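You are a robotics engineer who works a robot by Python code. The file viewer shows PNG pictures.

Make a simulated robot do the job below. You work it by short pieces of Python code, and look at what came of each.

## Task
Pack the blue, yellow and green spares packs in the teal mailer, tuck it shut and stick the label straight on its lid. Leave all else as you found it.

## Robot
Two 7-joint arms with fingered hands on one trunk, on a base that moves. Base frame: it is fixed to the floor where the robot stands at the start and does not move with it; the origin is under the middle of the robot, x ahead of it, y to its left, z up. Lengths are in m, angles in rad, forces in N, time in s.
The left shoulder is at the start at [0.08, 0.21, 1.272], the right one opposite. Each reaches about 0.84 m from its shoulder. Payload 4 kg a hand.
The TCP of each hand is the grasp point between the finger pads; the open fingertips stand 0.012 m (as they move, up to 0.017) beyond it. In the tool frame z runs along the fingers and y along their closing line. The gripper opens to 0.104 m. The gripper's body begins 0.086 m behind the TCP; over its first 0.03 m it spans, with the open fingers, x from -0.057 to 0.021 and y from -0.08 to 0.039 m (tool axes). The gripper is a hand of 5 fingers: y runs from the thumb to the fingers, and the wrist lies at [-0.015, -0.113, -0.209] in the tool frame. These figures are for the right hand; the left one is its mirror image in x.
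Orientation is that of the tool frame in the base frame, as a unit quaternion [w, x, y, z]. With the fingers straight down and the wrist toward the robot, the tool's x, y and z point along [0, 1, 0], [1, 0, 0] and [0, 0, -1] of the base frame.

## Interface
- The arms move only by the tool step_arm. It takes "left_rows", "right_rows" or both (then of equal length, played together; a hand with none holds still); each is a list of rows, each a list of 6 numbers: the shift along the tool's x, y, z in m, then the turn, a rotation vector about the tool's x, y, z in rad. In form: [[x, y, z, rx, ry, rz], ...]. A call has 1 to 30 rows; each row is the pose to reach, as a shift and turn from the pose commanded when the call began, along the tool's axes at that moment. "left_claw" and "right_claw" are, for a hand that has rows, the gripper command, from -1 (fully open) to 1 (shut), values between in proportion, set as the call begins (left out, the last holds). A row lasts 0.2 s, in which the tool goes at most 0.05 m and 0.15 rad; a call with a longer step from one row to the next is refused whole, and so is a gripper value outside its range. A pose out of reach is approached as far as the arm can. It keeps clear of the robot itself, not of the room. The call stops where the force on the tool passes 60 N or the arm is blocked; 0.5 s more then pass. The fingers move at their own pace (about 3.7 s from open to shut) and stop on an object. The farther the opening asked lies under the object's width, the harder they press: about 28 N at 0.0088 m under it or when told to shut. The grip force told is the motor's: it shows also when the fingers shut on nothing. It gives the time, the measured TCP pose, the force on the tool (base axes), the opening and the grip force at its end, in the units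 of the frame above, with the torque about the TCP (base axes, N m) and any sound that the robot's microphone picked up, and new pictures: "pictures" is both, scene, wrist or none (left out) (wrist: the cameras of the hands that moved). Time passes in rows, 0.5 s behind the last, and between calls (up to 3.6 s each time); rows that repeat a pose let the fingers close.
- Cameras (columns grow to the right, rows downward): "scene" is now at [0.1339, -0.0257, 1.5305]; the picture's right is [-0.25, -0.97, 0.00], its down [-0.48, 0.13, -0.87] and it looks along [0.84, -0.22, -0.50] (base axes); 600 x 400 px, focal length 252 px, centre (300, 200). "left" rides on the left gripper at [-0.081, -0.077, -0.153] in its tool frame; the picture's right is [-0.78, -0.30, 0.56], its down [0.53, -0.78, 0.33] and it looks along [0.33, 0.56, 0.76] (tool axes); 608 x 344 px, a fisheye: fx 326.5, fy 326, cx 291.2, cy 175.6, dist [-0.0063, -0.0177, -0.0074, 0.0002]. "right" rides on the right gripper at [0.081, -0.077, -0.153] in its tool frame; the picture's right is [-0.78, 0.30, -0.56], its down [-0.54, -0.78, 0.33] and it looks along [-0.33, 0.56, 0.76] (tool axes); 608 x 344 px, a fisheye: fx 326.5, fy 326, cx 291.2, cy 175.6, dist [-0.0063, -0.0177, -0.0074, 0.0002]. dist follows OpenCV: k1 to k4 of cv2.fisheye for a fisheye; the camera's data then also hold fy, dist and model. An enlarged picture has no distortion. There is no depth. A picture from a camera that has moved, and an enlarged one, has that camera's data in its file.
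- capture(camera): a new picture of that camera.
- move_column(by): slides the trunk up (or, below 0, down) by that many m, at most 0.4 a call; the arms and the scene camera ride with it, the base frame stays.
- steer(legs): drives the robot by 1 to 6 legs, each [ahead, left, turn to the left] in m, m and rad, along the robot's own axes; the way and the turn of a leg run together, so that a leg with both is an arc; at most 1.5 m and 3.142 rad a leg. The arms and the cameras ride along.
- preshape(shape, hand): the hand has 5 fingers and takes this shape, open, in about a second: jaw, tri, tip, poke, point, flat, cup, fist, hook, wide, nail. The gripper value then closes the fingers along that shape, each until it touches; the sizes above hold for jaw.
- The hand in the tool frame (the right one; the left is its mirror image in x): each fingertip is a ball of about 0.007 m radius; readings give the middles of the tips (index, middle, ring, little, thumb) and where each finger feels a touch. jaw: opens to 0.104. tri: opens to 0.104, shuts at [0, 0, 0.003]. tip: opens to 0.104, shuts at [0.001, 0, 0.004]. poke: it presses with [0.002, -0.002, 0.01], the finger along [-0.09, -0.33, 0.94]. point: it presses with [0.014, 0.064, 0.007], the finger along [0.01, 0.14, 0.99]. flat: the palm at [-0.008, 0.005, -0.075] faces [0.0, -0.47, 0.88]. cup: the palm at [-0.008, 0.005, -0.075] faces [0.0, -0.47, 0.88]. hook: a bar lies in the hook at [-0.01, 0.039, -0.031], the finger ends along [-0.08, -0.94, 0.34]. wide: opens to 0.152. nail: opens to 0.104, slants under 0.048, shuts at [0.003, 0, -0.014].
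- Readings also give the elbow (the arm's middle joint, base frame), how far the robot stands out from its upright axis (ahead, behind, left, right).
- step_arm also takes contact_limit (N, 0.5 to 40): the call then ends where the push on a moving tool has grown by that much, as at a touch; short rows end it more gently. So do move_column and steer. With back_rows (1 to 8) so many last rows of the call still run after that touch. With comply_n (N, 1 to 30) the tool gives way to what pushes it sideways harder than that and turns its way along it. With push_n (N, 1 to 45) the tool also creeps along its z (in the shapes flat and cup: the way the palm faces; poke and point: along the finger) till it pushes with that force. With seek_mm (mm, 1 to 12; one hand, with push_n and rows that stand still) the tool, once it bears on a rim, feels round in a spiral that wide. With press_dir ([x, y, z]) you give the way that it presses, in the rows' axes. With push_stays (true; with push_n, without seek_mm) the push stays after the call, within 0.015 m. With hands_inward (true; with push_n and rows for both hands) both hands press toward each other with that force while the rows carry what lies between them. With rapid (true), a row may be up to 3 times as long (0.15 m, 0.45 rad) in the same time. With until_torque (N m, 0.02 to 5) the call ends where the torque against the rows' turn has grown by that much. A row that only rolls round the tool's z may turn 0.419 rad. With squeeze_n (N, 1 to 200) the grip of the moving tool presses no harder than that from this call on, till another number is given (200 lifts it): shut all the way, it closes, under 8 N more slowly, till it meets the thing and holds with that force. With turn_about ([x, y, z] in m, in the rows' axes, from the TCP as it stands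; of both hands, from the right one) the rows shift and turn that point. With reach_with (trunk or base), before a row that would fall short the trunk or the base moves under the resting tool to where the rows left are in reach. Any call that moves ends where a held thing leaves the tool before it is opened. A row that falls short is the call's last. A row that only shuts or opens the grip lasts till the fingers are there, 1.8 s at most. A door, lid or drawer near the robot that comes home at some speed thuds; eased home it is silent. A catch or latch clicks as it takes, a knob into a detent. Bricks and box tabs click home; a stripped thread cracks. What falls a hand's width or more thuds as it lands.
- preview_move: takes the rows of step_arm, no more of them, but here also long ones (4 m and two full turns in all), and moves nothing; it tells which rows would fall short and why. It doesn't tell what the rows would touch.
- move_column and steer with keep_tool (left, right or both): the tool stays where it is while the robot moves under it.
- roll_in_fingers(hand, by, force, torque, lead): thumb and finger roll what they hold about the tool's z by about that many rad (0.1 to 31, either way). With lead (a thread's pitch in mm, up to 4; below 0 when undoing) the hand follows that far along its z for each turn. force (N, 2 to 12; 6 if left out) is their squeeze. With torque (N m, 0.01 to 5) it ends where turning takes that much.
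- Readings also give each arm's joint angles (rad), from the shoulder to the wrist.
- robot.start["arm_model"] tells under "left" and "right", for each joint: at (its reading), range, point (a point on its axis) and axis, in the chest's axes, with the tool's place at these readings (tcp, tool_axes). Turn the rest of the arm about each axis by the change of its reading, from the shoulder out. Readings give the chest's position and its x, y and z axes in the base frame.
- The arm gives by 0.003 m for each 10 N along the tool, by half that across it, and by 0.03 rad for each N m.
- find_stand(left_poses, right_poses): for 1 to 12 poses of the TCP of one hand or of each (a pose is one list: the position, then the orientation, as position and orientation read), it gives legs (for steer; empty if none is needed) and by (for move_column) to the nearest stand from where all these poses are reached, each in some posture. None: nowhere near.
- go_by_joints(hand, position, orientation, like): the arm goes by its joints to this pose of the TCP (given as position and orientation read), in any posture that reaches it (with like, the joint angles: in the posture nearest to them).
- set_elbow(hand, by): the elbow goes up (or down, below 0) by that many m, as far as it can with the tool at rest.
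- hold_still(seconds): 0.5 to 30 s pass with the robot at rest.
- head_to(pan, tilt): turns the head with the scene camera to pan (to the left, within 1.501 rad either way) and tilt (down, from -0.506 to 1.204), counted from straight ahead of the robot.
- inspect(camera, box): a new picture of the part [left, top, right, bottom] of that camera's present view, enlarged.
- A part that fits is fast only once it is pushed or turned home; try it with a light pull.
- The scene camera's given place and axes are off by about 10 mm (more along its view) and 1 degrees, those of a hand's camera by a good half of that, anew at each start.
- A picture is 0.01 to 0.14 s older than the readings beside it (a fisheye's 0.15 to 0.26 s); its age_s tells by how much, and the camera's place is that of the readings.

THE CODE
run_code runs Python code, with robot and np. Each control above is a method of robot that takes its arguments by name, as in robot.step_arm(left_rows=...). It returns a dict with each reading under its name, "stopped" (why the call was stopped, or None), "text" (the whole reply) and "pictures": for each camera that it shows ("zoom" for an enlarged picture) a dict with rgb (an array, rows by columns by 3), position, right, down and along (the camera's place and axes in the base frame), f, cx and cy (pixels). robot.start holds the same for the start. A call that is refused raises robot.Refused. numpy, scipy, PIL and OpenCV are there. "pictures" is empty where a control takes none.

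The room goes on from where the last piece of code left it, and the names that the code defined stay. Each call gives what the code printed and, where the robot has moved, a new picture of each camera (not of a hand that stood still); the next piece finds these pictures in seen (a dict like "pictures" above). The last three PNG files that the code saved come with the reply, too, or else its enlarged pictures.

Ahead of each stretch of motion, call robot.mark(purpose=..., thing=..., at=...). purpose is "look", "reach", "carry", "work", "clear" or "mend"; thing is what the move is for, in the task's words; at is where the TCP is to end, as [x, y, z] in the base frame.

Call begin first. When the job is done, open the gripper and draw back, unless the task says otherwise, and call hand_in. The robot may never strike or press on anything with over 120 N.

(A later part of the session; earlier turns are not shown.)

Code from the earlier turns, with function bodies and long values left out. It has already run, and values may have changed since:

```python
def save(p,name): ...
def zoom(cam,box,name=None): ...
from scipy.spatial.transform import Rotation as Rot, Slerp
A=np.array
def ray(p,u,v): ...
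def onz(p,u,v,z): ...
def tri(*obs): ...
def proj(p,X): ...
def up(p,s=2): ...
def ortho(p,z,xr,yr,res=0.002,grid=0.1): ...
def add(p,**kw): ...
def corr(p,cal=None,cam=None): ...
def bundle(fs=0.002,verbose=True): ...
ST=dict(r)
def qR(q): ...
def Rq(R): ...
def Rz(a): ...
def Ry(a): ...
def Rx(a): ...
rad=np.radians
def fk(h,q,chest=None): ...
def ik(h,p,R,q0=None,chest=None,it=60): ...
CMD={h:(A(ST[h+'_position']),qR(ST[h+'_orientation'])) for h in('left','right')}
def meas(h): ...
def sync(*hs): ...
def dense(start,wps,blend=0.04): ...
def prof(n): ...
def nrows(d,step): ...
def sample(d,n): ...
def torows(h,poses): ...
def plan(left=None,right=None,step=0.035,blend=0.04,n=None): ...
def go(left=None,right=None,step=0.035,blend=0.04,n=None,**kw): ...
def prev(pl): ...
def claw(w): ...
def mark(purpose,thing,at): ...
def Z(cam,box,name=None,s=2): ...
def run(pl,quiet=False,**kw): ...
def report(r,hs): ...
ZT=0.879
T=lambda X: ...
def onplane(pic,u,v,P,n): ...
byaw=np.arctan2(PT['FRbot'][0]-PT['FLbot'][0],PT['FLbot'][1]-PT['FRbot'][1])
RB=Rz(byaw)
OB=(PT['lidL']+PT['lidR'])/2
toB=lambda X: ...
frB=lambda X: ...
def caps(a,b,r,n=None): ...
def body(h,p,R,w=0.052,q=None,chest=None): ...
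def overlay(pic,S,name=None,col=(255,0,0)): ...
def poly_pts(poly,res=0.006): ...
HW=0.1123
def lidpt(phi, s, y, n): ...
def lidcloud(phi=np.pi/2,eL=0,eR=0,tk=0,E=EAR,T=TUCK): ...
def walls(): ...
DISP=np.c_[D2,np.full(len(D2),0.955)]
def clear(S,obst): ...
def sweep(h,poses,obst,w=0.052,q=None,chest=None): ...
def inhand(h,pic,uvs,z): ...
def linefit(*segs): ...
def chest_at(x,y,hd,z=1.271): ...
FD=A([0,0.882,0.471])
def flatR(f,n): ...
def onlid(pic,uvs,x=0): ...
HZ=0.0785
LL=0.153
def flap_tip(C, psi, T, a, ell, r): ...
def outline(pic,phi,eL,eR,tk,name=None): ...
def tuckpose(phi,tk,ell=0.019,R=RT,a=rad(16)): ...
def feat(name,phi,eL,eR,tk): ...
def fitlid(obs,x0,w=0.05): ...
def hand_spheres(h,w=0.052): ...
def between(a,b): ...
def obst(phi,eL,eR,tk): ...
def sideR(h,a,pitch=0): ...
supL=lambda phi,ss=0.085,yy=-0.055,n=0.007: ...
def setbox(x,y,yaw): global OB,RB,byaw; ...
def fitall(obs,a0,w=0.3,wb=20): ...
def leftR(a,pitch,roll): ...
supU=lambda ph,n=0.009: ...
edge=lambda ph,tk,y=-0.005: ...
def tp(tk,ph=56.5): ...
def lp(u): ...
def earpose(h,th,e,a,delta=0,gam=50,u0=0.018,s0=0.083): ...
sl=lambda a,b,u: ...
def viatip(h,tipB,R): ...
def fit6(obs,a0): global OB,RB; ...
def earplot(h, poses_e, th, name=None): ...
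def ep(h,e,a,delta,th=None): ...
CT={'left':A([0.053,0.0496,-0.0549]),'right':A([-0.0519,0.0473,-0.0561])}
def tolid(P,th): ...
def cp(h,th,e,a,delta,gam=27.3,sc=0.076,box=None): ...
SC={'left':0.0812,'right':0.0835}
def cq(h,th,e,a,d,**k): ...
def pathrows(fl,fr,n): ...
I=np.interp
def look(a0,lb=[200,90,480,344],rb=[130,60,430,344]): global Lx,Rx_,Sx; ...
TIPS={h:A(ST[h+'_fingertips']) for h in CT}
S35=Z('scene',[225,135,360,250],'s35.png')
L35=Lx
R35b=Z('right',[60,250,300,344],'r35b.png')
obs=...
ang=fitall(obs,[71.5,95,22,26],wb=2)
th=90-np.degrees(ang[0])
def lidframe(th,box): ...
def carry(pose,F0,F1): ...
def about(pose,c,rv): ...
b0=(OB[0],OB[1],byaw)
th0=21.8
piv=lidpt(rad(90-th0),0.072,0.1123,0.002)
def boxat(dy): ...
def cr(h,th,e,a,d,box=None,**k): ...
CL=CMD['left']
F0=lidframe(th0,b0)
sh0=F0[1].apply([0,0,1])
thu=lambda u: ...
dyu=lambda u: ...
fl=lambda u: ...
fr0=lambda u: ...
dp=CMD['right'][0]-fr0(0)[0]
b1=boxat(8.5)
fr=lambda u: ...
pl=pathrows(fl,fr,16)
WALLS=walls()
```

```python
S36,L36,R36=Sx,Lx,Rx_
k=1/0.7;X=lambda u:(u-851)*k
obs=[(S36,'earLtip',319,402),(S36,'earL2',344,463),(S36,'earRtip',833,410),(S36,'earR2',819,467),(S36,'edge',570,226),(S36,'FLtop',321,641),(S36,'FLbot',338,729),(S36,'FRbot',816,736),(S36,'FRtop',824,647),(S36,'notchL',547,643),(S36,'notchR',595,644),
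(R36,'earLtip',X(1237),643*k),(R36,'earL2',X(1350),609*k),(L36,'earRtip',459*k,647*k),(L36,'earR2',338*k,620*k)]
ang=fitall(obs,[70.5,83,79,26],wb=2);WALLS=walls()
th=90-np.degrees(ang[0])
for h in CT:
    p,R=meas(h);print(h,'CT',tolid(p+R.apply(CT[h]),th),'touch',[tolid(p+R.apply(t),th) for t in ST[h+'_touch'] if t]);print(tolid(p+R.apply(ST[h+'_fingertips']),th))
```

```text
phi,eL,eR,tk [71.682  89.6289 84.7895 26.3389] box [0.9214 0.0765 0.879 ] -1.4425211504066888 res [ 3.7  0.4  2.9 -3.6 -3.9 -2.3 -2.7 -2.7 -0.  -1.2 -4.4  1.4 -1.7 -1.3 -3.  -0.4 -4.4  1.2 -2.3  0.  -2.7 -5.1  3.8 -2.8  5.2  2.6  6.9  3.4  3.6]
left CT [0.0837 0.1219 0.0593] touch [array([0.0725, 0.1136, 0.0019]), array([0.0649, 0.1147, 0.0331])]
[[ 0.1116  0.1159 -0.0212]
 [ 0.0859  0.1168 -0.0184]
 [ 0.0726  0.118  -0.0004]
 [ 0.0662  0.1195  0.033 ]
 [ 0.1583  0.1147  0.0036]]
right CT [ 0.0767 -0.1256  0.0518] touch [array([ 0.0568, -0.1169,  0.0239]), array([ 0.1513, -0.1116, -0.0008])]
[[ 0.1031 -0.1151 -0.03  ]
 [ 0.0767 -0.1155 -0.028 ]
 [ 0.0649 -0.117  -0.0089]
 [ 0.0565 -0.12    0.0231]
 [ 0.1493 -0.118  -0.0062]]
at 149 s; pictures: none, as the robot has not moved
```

```python
th0=18.3;b0=(OB[0],OB[1],byaw);F0=lidframe(th0,b0);sh0=F0[1].apply([0,0,1]);yh0=F0[1].apply([0,1,0]);C0=dict(CMD)
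PV={'left':lidpt(rad(90-th0),0.082,0.114,0),'right':lidpt(rad(90-th0),0.08,-0.114,0)}
def held(h,th,da,dd,rel,dy=0,dz=0):
    sg=1 if h=='left' else -1
    P=about(C0[h],PV[h],yh0*rad(rel));P=about(P,PV[h],-sg*sh0*rad(da));P=(P[0]-sg*yh0*dd,P[1])
    P=carry(P,F0,lidframe(th,(b0[0],b0[1]+dy,b0[2])));return P[0]+A([0,0,dz]),P[1]
LAB=A([[x,y,0.955] for x in np.arange(0.779,0.9,0.005) for y in np.arange(-0.208,-0.125,0.005)])
for th,da,rel in((18.3,0,0),(30,0,0),(38,0,0),(45,8,5),(55,13,15),(65,15,27)):
    for h in CT:
        P=held(h,th,da-(4 if h=='right' else 0),0.0015,rel);print(th,'pitch',np.degrees(np.arcsin(P[1].apply(FD)[2])).round(1),end=' ')
        sweep(h,[P],dict(walls=WALLS,disp=DISP,lab=LAB),'flat')
        print('     tips',toB(P[0]+P[1].apply(np.vstack([TIPS[h][2:4],CT[h],[-0.045*(1 if h=='right' else -1),0.0,-0.08]]))).round(3).tolist())
```

```text
18.3 pitch -12.2 left ik err 0.0001 q [-0.0637  0.3369  0.0422  1.5852  0.7268 -0.7317  0.9238] {'walls': (0.0461, 0), 'disp': (0.2976, 0), 'lab': (0.3173, 0), 'table': (0.1226, 0), 'wall': (0.4211, 0)}
     tips [[-0.023, 0.112, 0.146], [-0.052, 0.111, 0.13], [-0.083, 0.119, 0.139], [-0.136, 0.117, 0.159]]
18.3 pitch -12.2 right ik err 0.0 q [-0.0228  0.3151 -0.1606  1.5813  0.4591 -0.5508  1.2782] {'walls': (0.0394, 0), 'disp': (0.0807, 0), 'lab': (0.0956, 0), 'table': (0.1158, 0), 'wall': (0.4156, 0)}
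     tips [[-0.011, -0.111, 0.139], [-0.042, -0.111, 0.124], [-0.074, -0.117, 0.134], [-0.124, -0.117, 0.152]]
30 pitch -0.5 left ik err 0.0 q [-0.0209  0.1965 -0.0093  1.54    1.2036 -0.4938  0.3734] {'walls': (0.0339, 0), 'disp': (0.2947, 0), 'lab': (0.3152, 0), 'table': (0.1006, 0), 'wall': (0.4387, 0)}
     tips [[-0.037, 0.112, 0.14], [-0.062, 0.111, 0.118], [-0.094, 0.119, 0.121], [-0.149, 0.117, 0.129]]
30 pitch -0.5 right ik err 0.0001 q [ 0.111   0.1944 -0.3254  1.5277  0.9554 -0.23    0.6997] {'walls': (0.0296, 0), 'disp': (0.0663, 0), 'lab': (0.0814, 0), 'table': (0.0963, 0), 'wall': (0.432, 0)}
     tips [[-0.023, -0.111, 0.136], [-0.05, -0.111, 0.114], [-0.084, -0.117, 0.118], [-0.137, -0.117, 0.125]]
38 pitch 7.5 left ik err 0.0 q [-0.0224  0.1442 -0.0067  1.4495  1.7564 -0.4675 -0.2428] {'walls': (0.022, 0), 'disp': (0.293, 0), 'lab': (0.314, 0), 'table': (0.09, 0), 'wall': (0.4501, 0)}
     tips [[-0.045, 0.112, 0.135], [-0.067, 0.111, 0.109], [-0.099, 0.119, 0.108], [-0.155, 0.117, 0.108]]
38 pitch 7.5 right ik err 0.0 q [ 0.1121  0.1476 -0.3256  1.4361  2.1735 -0.2216 -0.5949] {'walls': (0.0189, 0), 'disp': (0.0583, 0), 'lab': (0.072, 0), 'table': (0.0687, 0), 'wall': (0.4429, 0)}
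     tips [[-0.031, -0.111, 0.132], [-0.055, -0.111, 0.107], [-0.088, -0.117, 0.106], [-0.142, -0.117, 0.105]]
45 pitch 9.2 left ik err 0.0001 q [ 0.0364  0.1529  0.0282  1.4128  1.7154 -0.6709 -0.3104] {'walls': (0.0143, 0), 'disp': (0.297, 0), 'lab': (0.3166, 0), 'table': (0.0811, 0), 'wall': (0.4583, 0)}
     tips [[-0.052, 0.113, 0.128], [-0.073, 0.116, 0.102], [-0.104, 0.127, 0.1], [-0.16, 0.131, 0.099]]
45 pitch 9.1 right ik err 0.0 q [ 0.1865  0.1352 -0.3053  1.4227  1.9203 -0.4186 -0.4407] {'walls': (0.0119, 0), 'disp': (0.0483, 0), 'lab': (0.0578, 0), 'table': (0.0431, 0), 'wall': (0.4509, 0)}
     tips [[-0.038, -0.11, 0.126], [-0.061, -0.115, 0.101], [-0.093, -0.125, 0.099], [-0.147, -0.13, 0.097]]
55 pitch 8.6 left ik err 0.0 q [ 0.065   0.137   0.0329  1.4195  1.6477 -0.7371 -0.3354] {'walls': (0.0054, 0), 'disp': (0.2948, 0), 'lab': (0.3138, 0), 'table': (0.0759, 0), 'wall': (0.4677, 0)}
     tips [[-0.061, 0.113, 0.117], [-0.082, 0.119, 0.092], [-0.112, 0.131, 0.091], [-0.168, 0.137, 0.09]]
55 pitch 8.5 right ik err 0.0 q [ 0.2196  0.1134 -0.296   1.4352  1.7868 -0.496  -0.39  ] {'walls': (0.003, 0), 'disp': (0.0455, 0), 'lab': (0.0513, 0), 'table': (0.0724, 0), 'wall': (0.46, 0)}
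     tips [[-0.047, -0.11, 0.115], [-0.07, -0.118, 0.09], [-0.102, -0.129, 0.089], [-0.155, -0.136, 0.088]]
65 pitch 6.5 left ik err 0.0001 q [ 0.0613  0.1008  0.0194  1.4593  1.5658 -0.692  -0.3009] {'walls': (-0.0049, 0), 'disp': (0.2914, 0), 'lab': (0.3112, 0), 'table': (0.0712, 0), 'wall': (0.4743, 0)}
     tips [[-0.069, 0.114, 0.105], [-0.09, 0.121, 0.08], [-0.121, 0.132, 0.081], [-0.177, 0.136, 0.082]]
65 pitch 6.2 right ik err 0.0 q [ 0.2243  0.084  -0.3051  1.467   1.6628 -0.4704 -0.3076] {'walls': (-0.0073, 0), 'disp': (0.0488, 0), 'lab': (0.0513, 0), 'table': (0.0688, 0), 'wall': (0.4665, 0)}
     tips [[-0.055, -0.111, 0.102], [-0.078, -0.119, 0.078], [-0.11, -0.13, 0.079], [-0.163, -0.137, 0.08]]
at 149 s; pictures: none, as the robot has not moved
```

```python
f1=lambda h:(lambda u:held(h,I(u,[0,.25,1],[18.3,19.5,35]),I(u,[0,.25,.8,1],[0,-4.5,-4.5,-3.5] if h=='right' else [0,0,0,1]),I(u,[0,.25,1],[0,0.0015,0.0025]),I(u,[0,.25,1],[0,0,7])))
pl=pathrows(f1('left'),f1('right'),10)
mark('work','teal mailer lid',held('right',64,18,0.005,42)[0])
r=run(pl)
look([55,92,92,26],rb=[60,100,400,344],lb=[200,100,520,344])
print(ST['left_fingertips'],ST['right_fingertips'])
```

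```text
t 151.5 stopped: None [] chest [0.213, 0.0472, 1.2707]
  left [0.8065 0.1293 1.0509] err [0.0011 0.0053 0.0025] rot [ 0.0057 -0.0077  0.0196] F [0.9, 6.5, 2.2] T [0.34, -0.27, 0.34] w 0.0961 grip 0.1 q [-0.031, 0.178, 0.012, 1.59, 1.1, -0.524, 0.471] touch [None, None, [0.0326, 0.0941, -0.0228], [0.0556, 0.0731, -0.0314], [-0.0408, 0.0507, -0.0418]]
  right [0.8151 0.0305 1.0493] err [ 0.0003 -0.0029  0.0017] rot [-0.0036 -0.007  -0.0186] F [-0.8, -7.3, 1.4] T [-0.11, -0.14, -0.19] w 0.0 grip 0.2 q [0.089, 0.171, -0.293, 1.574, 0.806, -0.264, 0.846] touch [None, None, None, [-0.0537, 0.0725, -0.0321], [0.0389, 0.0476, -0.0448]]
[[-0.0123, 0.0961, -0.0253], [0.0113, 0.1054, -0.0201], [0.0324, 0.0981, -0.0241], [0.0554, 0.0749, -0.0354], [-0.0419, 0.0561, -0.0476]] [[0.0124, 0.0958, -0.0245], [-0.0114, 0.1062, -0.0194], [-0.0335, 0.0986, -0.0243], [-0.0533, 0.075, -0.0354], [0.0415, 0.057, -0.0467]]
at 151 s; pictures: scene, right, left, o1.png, o2.png
```

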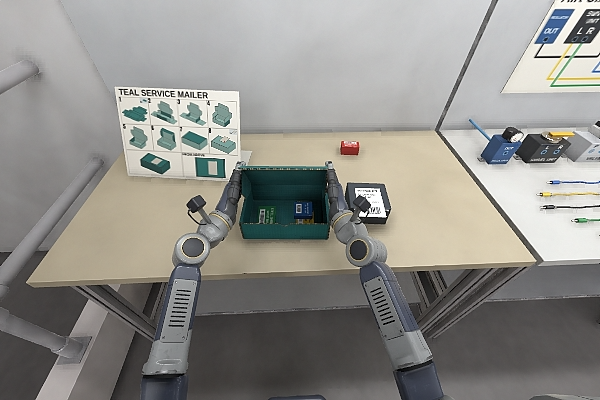

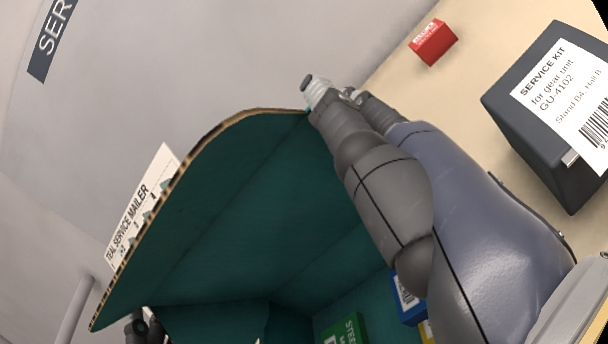

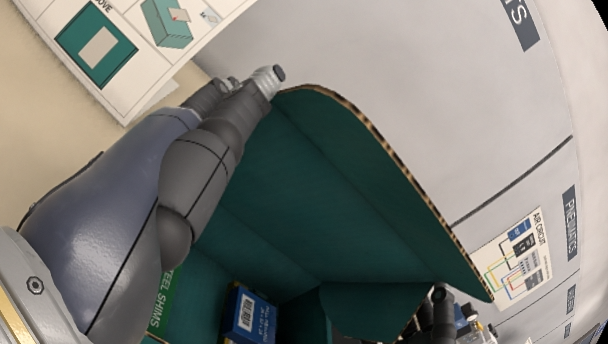

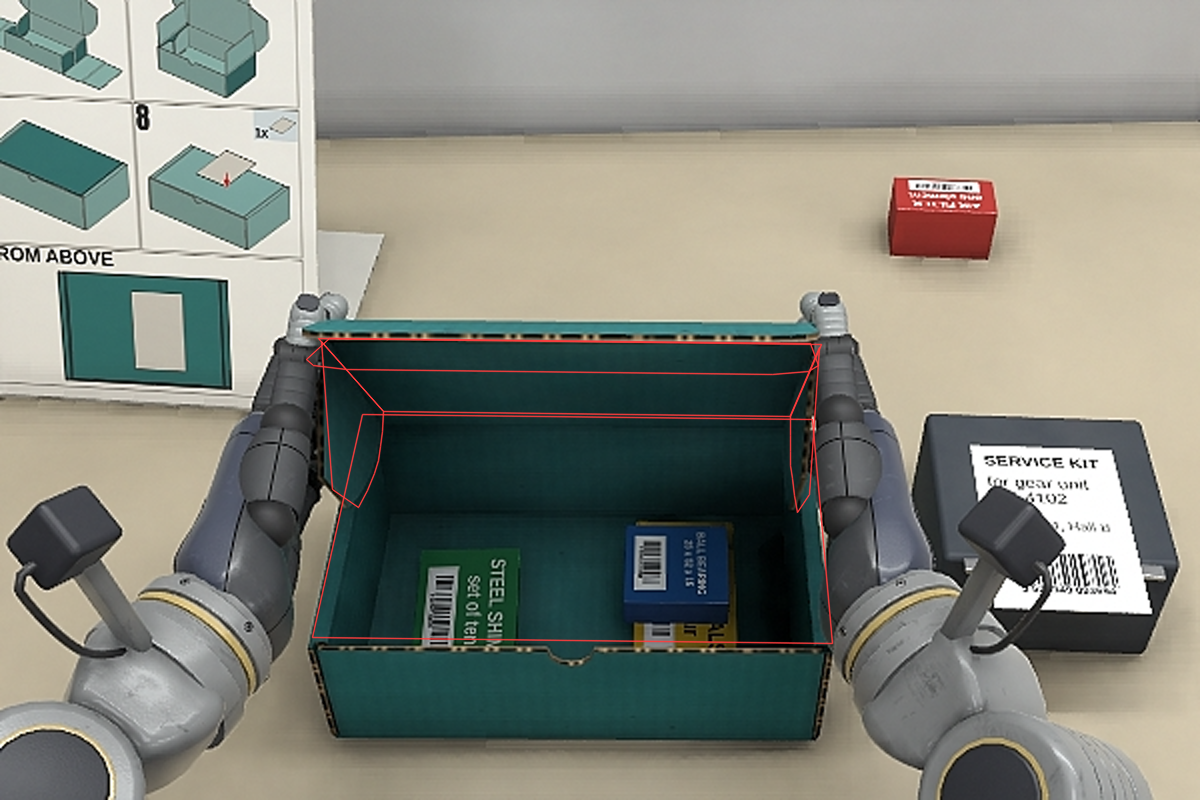

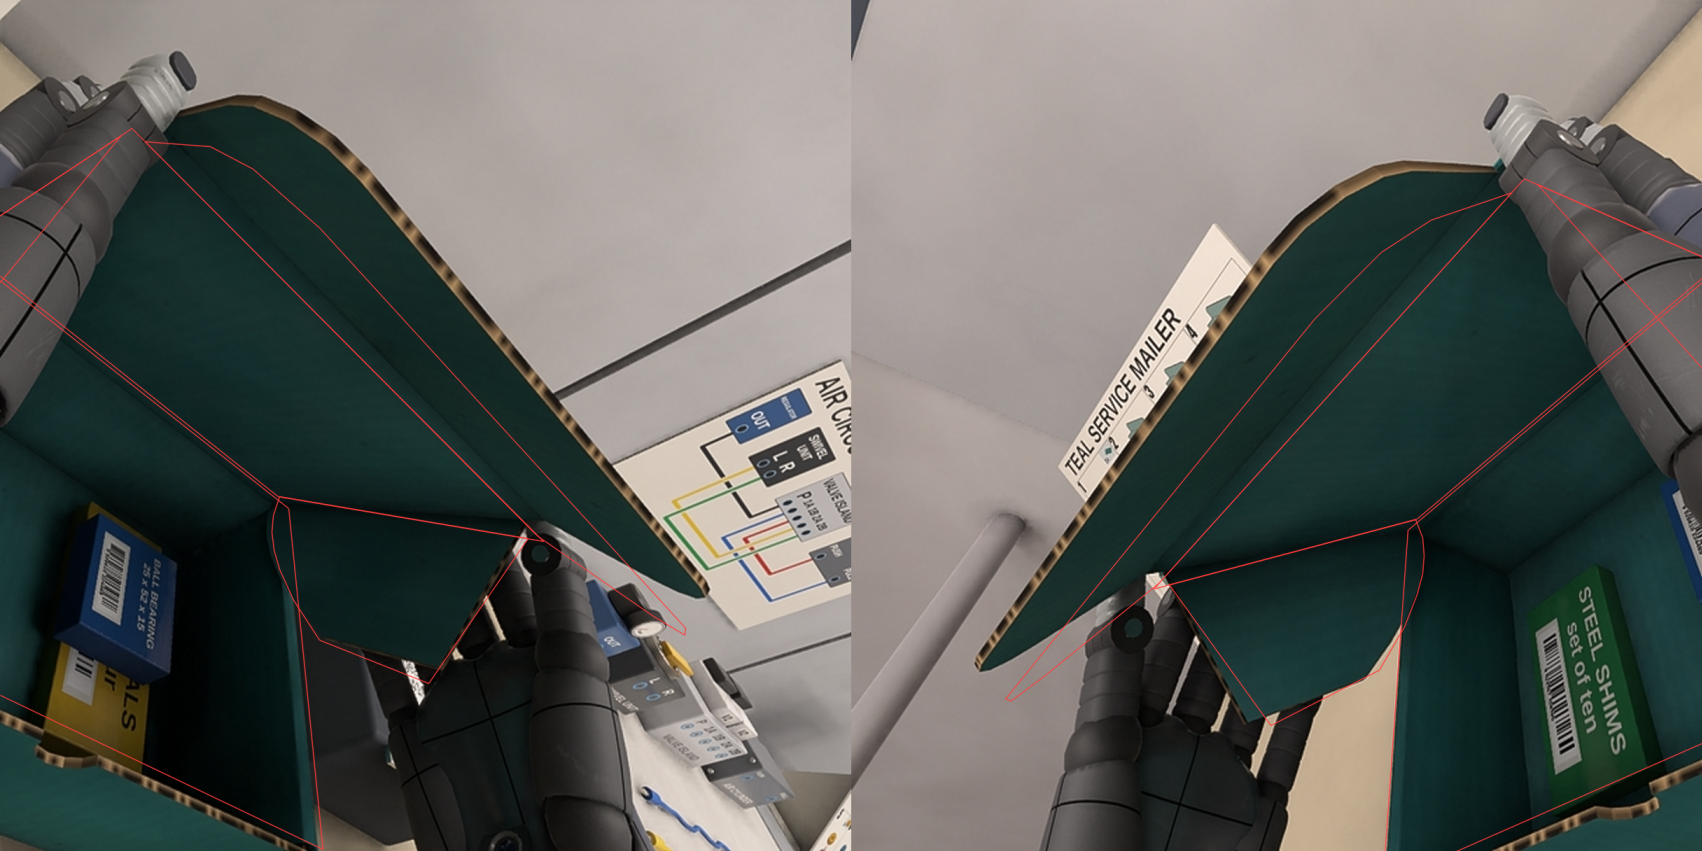

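```python
S37,L37,R37=Sx,Lx,Rx_
obs=[(S37,'earLtip',320,480),(S37,'edge',570,337),(S37,'FLtop',321,647),(S37,'FLbot',337,736),(S37,'FRbot',816,739),(S37,'FRtop',824,651),(S37,'notchL',547,648),(S37,'notchR',594,649),
(R37,'earLtip',X(1245),723*k),(R37,'earL2',X(1364),677*k),(L37,'earRtip',438*k,669*k),(L37,'earR2',318*k,637*k)]
ang=fitall(obs,[60,92,92,26],wb=2);WALLS=walls()
th0=90-np.degrees(ang[0]);b0=(OB[0],OB[1],byaw);F0=lidframe(th0,b0);sh0=F0[1].apply([0,0,1]);yh0=F0[1].apply([0,1,0]);C0=dict(CMD)
for h in CT:
    p,R=meas(h);print(h,'touch',[tolid(p+R.apply(t),th0) for t in ST[h+'_touch'] if t]);PV[h]=p+R.apply(ST[h+'_touch'][4])
xh0=RB.apply([1,0,0])
def thumbed(h,th,dpitch,roll,yaw,dd):
    sg=1 if h=='left' else -1;P=C0[h]
    P=about(P,PV[h],xh0*sg*rad(roll));P=about(P,PV[h],-yh0*rad(dpitch));P=about(P,PV[h],A([0,0,-sg*rad(yaw)]))
    c=carry((PV[h],P[1]),F0,lidframe(th,b0))[0]
    return P[0]+c-PV[h]-sg*yh0*dd,P[1]
KT=[th0,37,44,52,66]
f2=lambda h:(lambda u:(lambda t:thumbed(h,t,I(t,KT,[0,36-th0,37-th0,37-th0,35-th0]),I(t,KT,[0,0.5,9,17,23]),I(t,KT,[0,0,1,3,4]),I(t,KT,[0,0.0005,0.0005,0.0005,0.0005])))(th0+u*(66-th0)))
for h in CT:
    q=None
    for u in np.linspace(0,1,9):
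        P=f2(h)(u);print(round(th0+u*(66-th0)),end=' ');q=sweep(h,[P],dict(walls=WALLS,disp=DISP,lab=LAB),'flat',q)
```

```text
phi,eL,eR,tk [58.7058 88.7929 98.4981 22.9246] box [0.9163 0.0768 0.879 ] -1.4001569392461664 res [ 0.9 -1.8  0.  -2.6 -2.3  1.1 -0.8 -0.6  1.7  0.4 -0.5  0.8  0.7  0.8  0.2  1.7  2.1 -1.   1.6 -1.  -0.1  2.6 -1.4]
left touch [array([0.0735, 0.1162, 0.0024]), array([0.0667, 0.115 , 0.0339]), array([0.1606, 0.1085, 0.0015])]
right touch [array([ 0.0581, -0.1105,  0.0263]), array([ 0.1508, -0.1108, -0.0012])]
31 left ik err 0.0 q [-0.0259  0.1892  0.0117  1.5687  1.1245 -0.5454  0.4527] {'walls': (0.0309, 0), 'disp': (0.294, 0), 'lab': (0.3149, 0), 'table': (0.1074, 0), 'wall': (0.4443, 0)}
36 left ik err 0.0001 q [-0.0189  0.1519  0.0039  1.5412  1.3303 -0.5018  0.2123] {'walls': (0.0251, 0), 'disp': (0.2933, 0), 'lab': (0.3145, 0), 'table': (0.1016, 0), 'wall': (0.451, 0)}
40 left ik err 0.0 q [-0.0078  0.1221  0.0078  1.5431  1.3801 -0.5133  0.085 ] {'walls': (0.0189, 0), 'disp': (0.2986, 0), 'lab': (0.3189, 0), 'table': (0.0951, 0), 'wall': (0.459, 0)}
44 left ik err 0.0 q [ 0.0073  0.0948  0.0135  1.5593  1.3511 -0.5385  0.0176] {'walls': (0.0126, 0), 'disp': (0.3033, 0), 'lab': (0.3232, 0), 'table': (0.0886, 0), 'wall': (0.4672, 0)}
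49 left ik err 0.0 q [ 0.023   0.0714  0.0214  1.5731  1.3227 -0.5739 -0.0339] {'walls': (0.0092, 0), 'disp': (0.3038, 0), 'lab': (0.3232, 0), 'table': (0.0816, 0), 'wall': (0.4752, 0)}
53 left ik err 0.0 q [ 0.0352  0.0493  0.0287  1.5827  1.3017 -0.601  -0.0842] {'walls': (0.0096, 0), 'disp': (0.3033, 0), 'lab': (0.3218, 0), 'table': (0.0742, 0), 'wall': (0.4825, 0)}
57 left ik err 0.0 q [ 0.0404  0.0248  0.0323  1.5896  1.2918 -0.6101 -0.1117] {'walls': (0.0114, 0), 'disp': (0.3018, 0), 'lab': (0.3197, 0), 'table': (0.0652, 0), 'wall': (0.4897, 0)}
62 left ik err 0.0 q [ 0.0451  0.0034  0.0362  1.5916  1.2844 -0.6179 -0.1427] {'walls': (0.0063, 0), 'disp': (0.2999, 0), 'lab': (0.3178, 0), 'table': (0.0558, 0), 'wall': (0.4961, 0)}
66 left ik err 0.0 q [ 0.0491 -0.0148  0.0401  1.5888  1.2787 -0.6242 -0.1763] {'walls': (0.0058, 0), 'disp': (0.2983, 0), 'lab': (0.3162, 0), 'table': (0.0461, 0), 'wall': (0.5017, 0)}
31 right ik err 0.0 q [ 0.0988  0.1835 -0.3085  1.5545  0.8513 -0.2739  0.8149] {'walls': (0.0264, 0), 'disp': (0.0675, 0), 'lab': (0.0811, 0), 'table': (0.1025, 0), 'wall': (0.4375, 0)}
36 right ik err 0.0002 q [ 0.2091  0.1563 -0.4355  1.5252  1.2297 -0.1955  0.4108] {'walls': (0.0214, 0), 'disp': (0.064, 0), 'lab': (0.0763, 0), 'table': (0.0792, 0), 'wall': (0.4438, 0)}
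40 right ik err 0.0001 q [ 0.2504  0.1248 -0.4611  1.5306  1.3466 -0.2077  0.2116] {'walls': (0.0156, 0), 'disp': (0.0597, 0), 'lab': (0.069, 0), 'table': (0.0917, 0), 'wall': (0.4516, 0)}
44 right ik err 0.0 q [ 0.2703  0.0916 -0.4543  1.5516  1.2786 -0.2427  0.1755] {'walls': (0.0092, 0), 'disp': (0.0518, 0), 'lab': (0.0603, 0), 'table': (0.0855, 0), 'wall': (0.4597, 0)}
49 right ik err 0.0 q [ 0.2897  0.0613 -0.4447  1.5716  1.2242 -0.2873  0.1435] {'walls': (0.0054, 0), 'disp': (0.0437, 0), 'lab': (0.0534, 0), 'table': (0.0789, 0), 'wall': (0.4675, 0)}
53 right ik err 0.0 q [ 0.3052  0.0335 -0.4358  1.5864  1.1878 -0.3228  0.1032] {'walls': (0.0063, 0), 'disp': (0.0371, 0), 'lab': (0.0485, 0), 'table': (0.0718, 0), 'wall': (0.4747, 0)}
57 right ik err 0.0002 q [ 0.313   0.0059 -0.4301  1.5961  1.1677 -0.3391  0.0804] {'walls': (0.0087, 0), 'disp': (0.0356, 0), 'lab': (0.0474, 0), 'table': (0.0633, 0), 'wall': (0.4817, 0)}
62 right ik err 0.0 q [ 0.3196 -0.0182 -0.4239  1.6003  1.1546 -0.3523  0.0509] {'walls': (0.0043, 0), 'disp': (0.0362, 0), 'lab': (0.0477, 0), 'table': (0.0545, 0), 'wall': (0.488, 0)}
66 right ik err 0.0 q [ 0.325  -0.0391 -0.4173  1.6004  1.1448 -0.3642  0.0191] {'walls': (0.0038, 0), 'disp': (0.0386, 0), 'lab': (0.0492, 0), 'table': (0.0453, 0), 'wall': (0.4934, 0)}
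at 151 s; pictures: none, as the robot has not moved
```

```python
pl=pathrows(f2('left'),f2('right'),20)
mark('work','teal mailer lid',pl['right'][-1][0])
r=run(pl,contact_limit=8)
look([24,90,90,24],rb=[60,60,400,344],lb=[200,60,540,344])
print(ST['left_fingertips'],ST['right_fingertips'])
```

```text
t 157.1 stopped: None [] chest [0.2132, 0.048, 1.271]
  left [0.7453 0.1512 0.9555] err [0.0003 0.0016 0.0027] rot [-0.0096 -0.0118  0.0096] F [-1.4, 4.2, 2.4] T [-0.15, -0.2, 0.2] w 0.0961 grip 0.2 q [0.038, -0.026, 0.045, 1.602, 1.295, -0.607, -0.183] touch [None, None, None, None, [-0.038, 0.0555, -0.0426]]
  right [0.7574 0.0118 0.9583] err [ 0.0021 -0.0015  0.0014] rot [ 0.0127 -0.0061 -0.0172] F [-0.6, -5.2, -0.3] T [0.37, -0.01, -0.14] w 0.0 grip 0.0 q [0.3, -0.049, -0.391, 1.607, 1.166, -0.347, 0.005] touch [None, None, None, None, [0.0387, 0.0475, -0.045]]
[[-0.0123, 0.0961, -0.0253], [0.0113, 0.1054, -0.0201], [0.0327, 0.0983, -0.024], [0.0551, 0.0729, -0.0333], [-0.0421, 0.057, -0.0473]] [[0.0124, 0.0958, -0.0245], [-0.0114, 0.1062, -0.0194], [-0.0324, 0.0977, -0.0239], [-0.0554, 0.0761, -0.0355], [0.0394, 0.057, -0.0474]]
at 157 s; pictures: scene, right, left, o1.png, o2.png
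```

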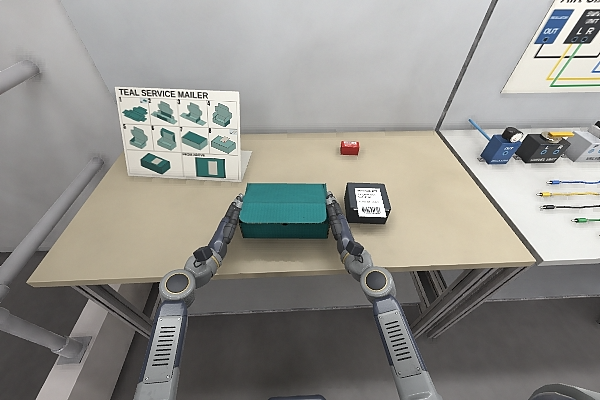

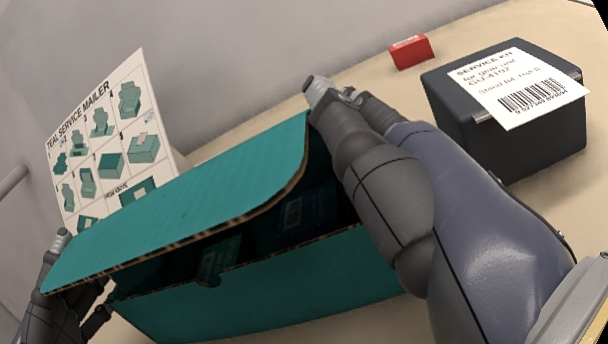

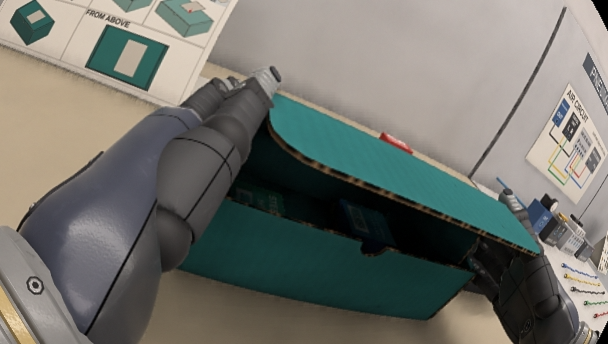

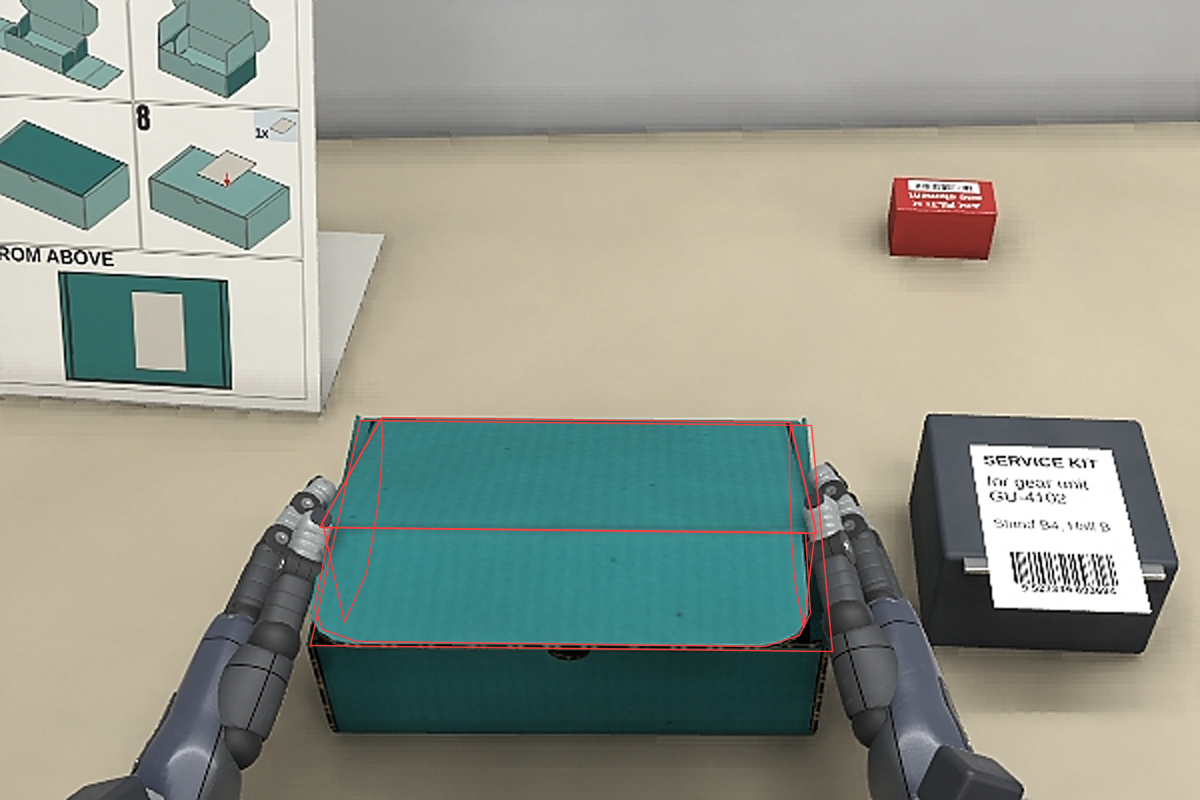

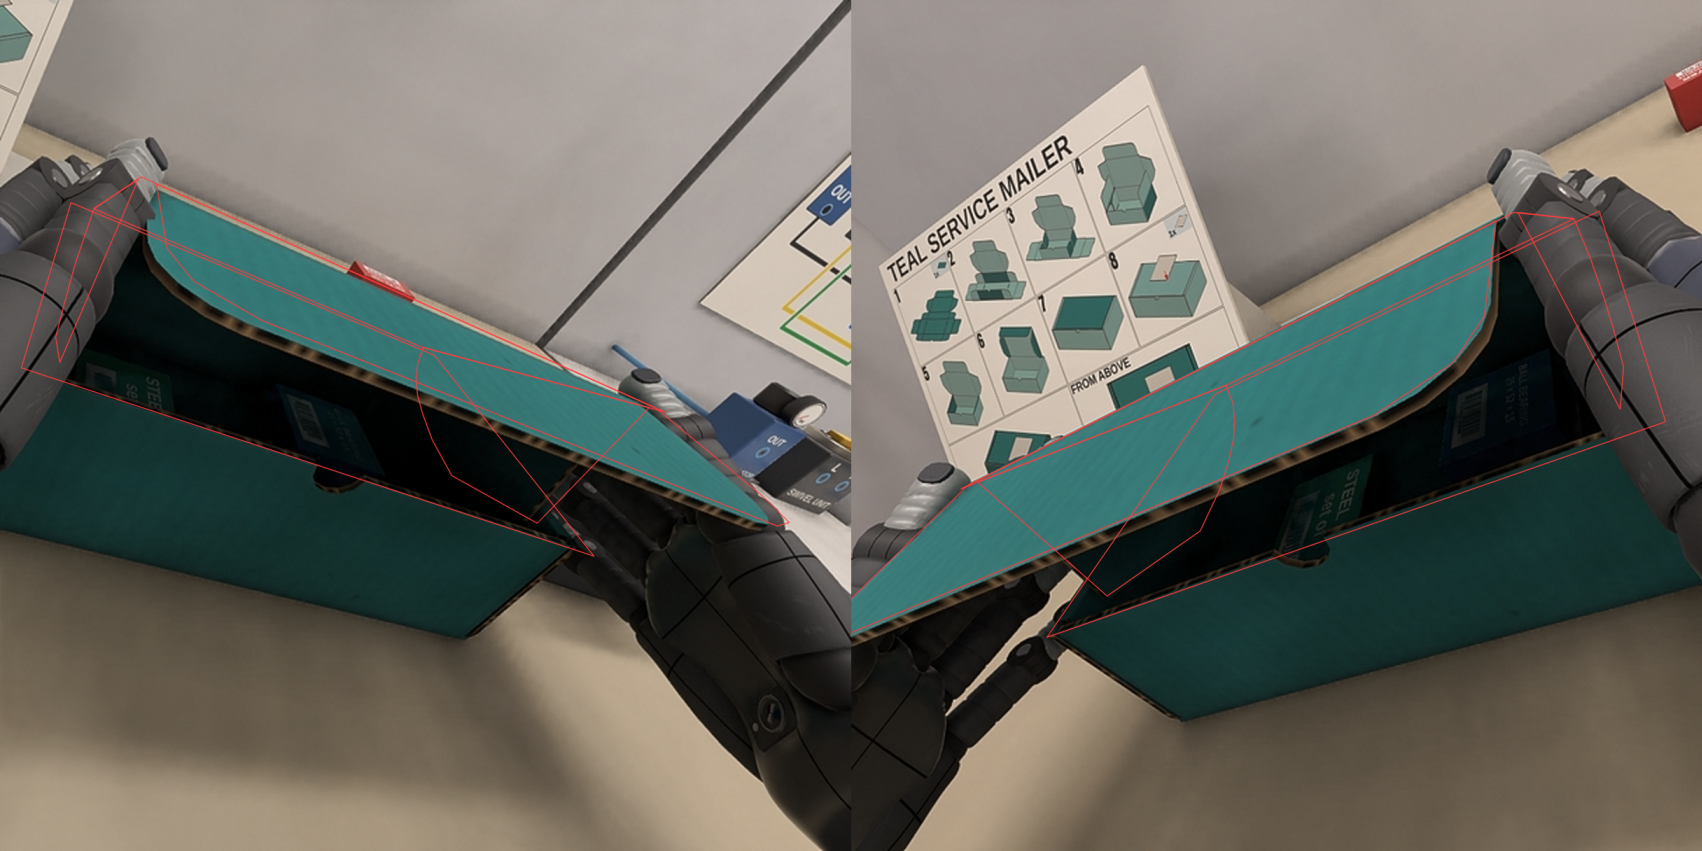

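```python
S38,L38,R38=Sx,Lx,Rx_
obs=[(S38,'edge',570,645),(S38,'FLtop',320,643),(S38,'FLbot',336,731),(S38,'FRbot',814,734),(S38,'FRtop',822,645),
(R38,'edge',X(1200),507*k),(L38,'edge',400*k,394*k),(R38,'FLbot',X(1181),719*k),(L38,'FRbot',466*k,636*k),(R38,'crease',X(1350),293*k),(L38,'crease',450*k,320*k)]
ang=fitall(obs,[24,89,89,26],wb=2);WALLS=walls()
TM={'left':A([0.0222,0.1016,-0.0220]),'right':A([-0.0222,0.102,-0.0215])}
def planeR(h,p,i=22):
    sg=1 if h=='left' else -1;p,i=rad(p),rad(i)
    return RB*flatR(np.cos(i)*A([np.cos(p),0,-np.sin(p)])+np.sin(i)*A([0,-sg,0]),[-np.sin(p),0,-np.cos(p)])
def tipat(h,P,R):return A(P)-R.apply(TM[h]),R
def ontuck(phi,tk,l,off,y=-0.01,pitch=30):
    t=rad(tk);return tipat('right',lidpt(rad(phi),LL+l*np.cos(t)+off*np.sin(t),y,l*np.sin(t)-off*np.cos(t)),planeR('right',pitch))
def onlid(phi,s,off,y=0.015,pitch=58,i=22):return tipat('left',lidpt(rad(phi),s,y,-off),planeR('left',pitch,i))
for h in CT:
    R=planeR(h,30);print(RB.inv().apply(R.apply(TIPS[h]-TM[h])).round(4))
for pit,i in((58,22),(55,35),(48,35)):
  PL=onlid(45,0.02,0.02,pitch=pit,i=i);qL=sweep('left',[PL],obst(45,89,89,27),'flat')
  for ph,tk,l in((45,27,0.055),(24,55,0.05),(27,105,0.045),(20,105,0.045)):
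    PR=ontuck(ph,tk,l,0.008);qR_=sweep('right',[PR],dict(walls=WALLS,disp=DISP),'flat');print('   between',between(body('left',*PL,'flat',qL),body('right',*PR,'flat',qR_)))
```

```text
phi,eL,eR,tk [23.3381 89.     89.     27.1549] box [0.9201 0.0794 0.879 ] -0.7734944302729988 res [ 1.  -2.5 -3.   1.2 -0.3 -1.4 -2.2 -0.8 -3.6 -2.   1.6  1.5  2.6  3.2  3.9  1.5 -1.7]
[[-0.0162 -0.0296  0.0097]
 [-0.0001 -0.0117  0.0002]
 [-0.0009  0.0117 -0.0006]
 [-0.0146  0.0414  0.0051]
 [-0.0611 -0.0382  0.0362]]
[[-0.0169  0.0295  0.0094]
 [ 0.0003  0.0118 -0.    ]
 [-0.0001 -0.0119 -0.0002]
 [-0.0147 -0.0418  0.0077]
 [-0.0618  0.0389  0.0364]]
left ik err 0.0 q [-0.0857  1.2072 -0.2071  0.6262  0.5277 -1.6645  0.0401] {'lid': (0.0131, 0), 'earL': (0.0458, 0), 'earR': (0.0875, 0), 'tuck': (0.0347, 0), 'walls': (0.0228, 0), 'card': (0.1707, 0), 'disp': (0.1762, 0), 'table': (0.0992, 0), 'wall': (0.4149, 0)}
right ik err 0.0 q [ 0.0314  0.6966 -0.5781  1.9523  0.3565 -1.8352  0.5527] {'walls': (0.1281, 0), 'disp': (0.2026, 0), 'table': (0.2046, 0), 'wall': (0.5737, 0)}
   between 0.0683
right ik err 0.0 q [ 0.0558  0.3274 -0.6263  2.0008  0.145  -1.5943  0.4342] {'walls': (0.0472, 0), 'disp': (0.1692, 0), 'table': (0.1151, 0), 'wall': (0.6024, 0)}
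   between 0.0569
right ik err 0.0001 q [ 0.0742  0.3699 -0.6077  1.8746  0.1864 -1.5042  0.3961] {'walls': (0.0224, 0), 'disp': (0.1476, 0), 'table': (0.0989, 0), 'wall': (0.5692, 0)}
   between 0.055
right ik err 0.0 q [ 0.0784  0.3151 -0.6074  1.8562  0.1612 -1.4432  0.3722] {'walls': (0.0036, 0), 'disp': (0.1449, 0), 'table': (0.08, 0), 'wall': (0.5713, 0)}
   between 0.0557
left ik err 0.0001 q [ 0.0022  1.1649 -0.1697  0.6059  0.7014 -1.6274 -0.1903] {'lid': (0.0127, 0), 'earL': (0.0299, 0), 'earR': (0.0992, 0), 'tuck': (0.0283, 0), 'walls': (0.0209, 0), 'card': (0.1623, 0), 'disp': (0.1818, 0), 'table': (0.0971, 0), 'wall': (0.4134, 0)}
right ik err 0.0 q [ 0.0314  0.6966 -0.5781  1.9523  0.3565 -1.8352  0.5527] {'walls': (0.1281, 0), 'disp': (0.2026, 0), 'table': (0.2046, 0), 'wall': (0.5737, 0)}
   between 0.0731
right ik err 0.0 q [ 0.0558  0.3274 -0.6263  2.0008  0.145  -1.5943  0.4342] {'walls': (0.0472, 0), 'disp': (0.1692, 0), 'table': (0.1151, 0), 'wall': (0.6024, 0)}
   between 0.0804
right ik err 0.0001 q [ 0.0742  0.3699 -0.6077  1.8746  0.1864 -1.5042  0.3961] {'walls': (0.0224, 0), 'disp': (0.1476, 0), 'table': (0.0989, 0), 'wall': (0.5692, 0)}
   between 0.0785
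right ik err 0.0 q [ 0.0784  0.3151 -0.6074  1.8562  0.1612 -1.4432  0.3722] {'walls': (0.0036, 0), 'disp': (0.1449, 0), 'table': (0.08, 0), 'wall': (0.5713, 0)}
   between 0.0778
left ik err 0.0001 q [ 0.0157  1.0353 -0.1622  0.8129  0.6773 -1.584  -0.2063] {'lid': (0.0114, 0), 'earL': (0.0202, 0), 'earR': (0.0986, 0), 'tuck': (0.0129, 0), 'walls': (0.0212, 0), 'card': (0.1626, 0), 'disp': (0.1812, 0), 'table': (0.0974, 0), 'wall': (0.4131, 0)}
right ik err 0.0 q [ 0.0314  0.6966 -0.5781  1.9523  0.3565 -1.8352  0.5527] {'walls': (0.1281, 0), 'disp': (0.2026, 0), 'table': (0.2046, 0), 'wall': (0.5737, 0)}
   between 0.0639
right ik err 0.0 q [ 0.0558  0.3274 -0.6263  2.0008  0.145  -1.5943  0.4342] {'walls': (0.0472, 0), 'disp': (0.1692, 0), 'table': (0.1151, 0), 'wall': (0.6024, 0)}
   between 0.0906
right ik err 0.0001 q [ 0.0742  0.3699 -0.6077  1.8746  0.1864 -1.5042  0.3961] {'walls': (0.0224, 0), 'disp': (0.1476, 0), 'table': (0.0989, 0), 'wall': (0.5692, 0)}
   between 0.0896
right ik err 0.0 q [ 0.0784  0.3151 -0.6074  1.8562  0.1612 -1.4432  0.3722] {'walls': (0.0036, 0), 'disp': (0.1449, 0), 'table': (0.08, 0), 'wall': (0.5713, 0)}
   between 0.0852
at 157 s; pictures: none, as the robot has not moved
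```

```python
b0=(OB[0],OB[1],byaw);F0=lidframe(66.7,b0);C0=dict(CMD);yh0=RB.apply([0,1,0])
for h in CT:
    p,R=meas(h);PV[h]=p+R.apply(ST[h+'_touch'][4]);print(toB(p+R.apply(TM[h])))
HL=tipat('left',frB([0.0,0.04,0.135]),planeR('left',55,30));HR=tipat('right',frB([-0.195,-0.02,0.222]),planeR('right',30))
w1={h:thumbed(h,56,0,0,0,-0.004) for h in CT};w2={h:thumbed(h,50,-4,2,2,-0.025) for h in CT}
wl=[w1['left'],w2['left'],tipat('left',frB([-0.01,0.16,0.155]),sl(C0['left'][1],HL[1],0.7)),HL]
wr=[w1['right'],w2['right'],tipat('right',frB([-0.175,-0.165,0.215]),sl(C0['right'][1],HR[1],0.6)),HR]
pl=plan(left=wl,right=wr,step=0.035,blend=0.035);print(len(pl['left']))
for ph in(28,45,58):
    O=obst(ph,89,89,27);O={k_:v for k_,v in O.items() if k_ in('lid','tuck','walls','disp','card')}
    for h in CT:sweep(h,pl[h][3:],O,'flat')
for h in CT:print([toB(p+R.apply(TM[h])).round(3).tolist() for p,R in pl[h][:6]])
print(min(between(body('left',*a,'flat'),body('right',*b,'flat')) for a,b in zip(pl['left'],pl['right'])));prev(pl)
```

```text
[-0.0922  0.1344  0.0875]
[-0.0786 -0.1362  0.0853]
16
left ik err 0.0001 q [ 0.0319  1.193  -0.2156  0.6927  0.6759 -1.7034 -0.0951] {'lid': (0.0377, 0), 'tuck': (0.0401, 0), 'walls': (0.0497, 12), 'card': (0.1474, 8), 'disp': (0.212, 12), 'table': (0.0977, 0), 'wall': (0.4136, 12)}
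right ik err 0.0001 q [ 0.0351  0.6755 -0.5915  2.0918  0.3585 -1.9462  0.6024] {'lid': (0.0377, 0), 'tuck': (0.0415, 0), 'walls': (0.0618, 0), 'card': (0.3796, 0), 'disp': (0.0325, 0), 'table': (0.1064, 0), 'wall': (0.4952, 0)}
left ik err 0.0001 q [ 0.0319  1.193  -0.2156  0.6927  0.6759 -1.7034 -0.0951] {'lid': (0.015, 0), 'tuck': (0.0192, 0), 'walls': (0.0497, 12), 'card': (0.1474, 8), 'disp': (0.212, 12), 'table': (0.0977, 0), 'wall': (0.4136, 12)}
right ik err 0.0001 q [ 0.0351  0.6755 -0.5915  2.0918  0.3585 -1.9462  0.6024] {'lid': (0.0256, 1), 'tuck': (0.0094, 8), 'walls': (0.0618, 0), 'card': (0.3796, 0), 'disp': (0.0325, 0), 'table': (0.1064, 0), 'wall': (0.4952, 0)}
left ik err 0.0001 q [ 0.0319  1.193  -0.2156  0.6927  0.6759 -1.7034 -0.0951] {'lid': (0.0103, 8), 'tuck': (0.0099, 8), 'walls': (0.0497, 12), 'card': (0.1474, 8), 'disp': (0.212, 12), 'table': (0.0977, 0), 'wall': (0.4136, 12)}
right ik err 0.0001 q [ 0.0351  0.6755 -0.5915  2.0918  0.3585 -1.9462  0.6024] {'lid': (0.0355, 0), 'tuck': (0.0362, 1), 'walls': (0.0618, 0), 'card': (0.3796, 0), 'disp': (0.0325, 0), 'table': (0.1064, 0), 'wall': (0.4952, 0)}
[[-0.088, 0.133, 0.092], [-0.077, 0.141, 0.112], [-0.068, 0.157, 0.123], [-0.058, 0.158, 0.129], [-0.05, 0.158, 0.135], [-0.041, 0.159, 0.14]]
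[[-0.076, -0.134, 0.091], [-0.065, -0.142, 0.11], [-0.065, -0.159, 0.124], [-0.081, -0.161, 0.139], [-0.098, -0.162, 0.154], [-0.114, -0.164, 0.169]]
0.116
every row is in reach
left fingertips at the last pose, as now bent (base frame): [[0.908, 0.093, 1.033], [0.921, 0.107, 1.016], [0.923, 0.131, 1.013], [0.913, 0.162, 1.021], [0.878, 0.091, 1.077]]
right fingertips at the last pose, as now bent (base frame): [[0.71, 0.092, 1.11], [0.726, 0.075, 1.101], [0.725, 0.052, 1.102], [0.712, 0.022, 1.11], [0.665, 0.102, 1.138]]
at 157 s; pictures: scene
```

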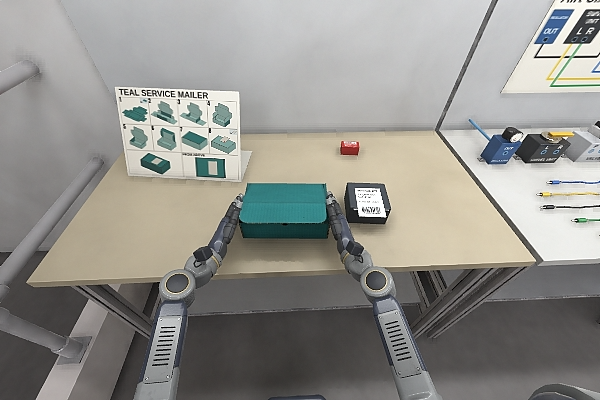

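```python
mark('clear','teal mailer lid',w2['right'][0])
r=go(left=[w1['left'],w2['left']],right=[w1['right'],w2['right']],step=0.014,blend=0.02)
look([42,89,89,27],rb=[40,60,400,344],lb=[200,60,560,344])
```

```text
t 159.0 stopped: None [] chest [0.2131, 0.0486, 1.2704]
  left [0.763  0.1784 0.9916] err [-0.      0.0006 -0.0015] rot [0.0009 0.0036 0.0033] F [0.5, -0.4, -0.1] T [0.03, 0.01, 0.01] w 0.0961 grip 0.1 q [0.098, 0.115, 0.091, 1.669, 1.025, -0.862, 0.106] touch None
  right [ 0.7734 -0.0141  0.9954] err [0.001  0.001  0.0004] rot [-0.0016 -0.0015 -0.0043] F [0.2, 0.3, 0.0] T [0.0, 0.01, -0.01] w 0.0 grip 0.0 q [0.346, 0.066, -0.346, 1.7, 0.866, -0.613, 0.353] touch None
at 159 s; pictures: scene, right, left, o1.png, o2.png
```

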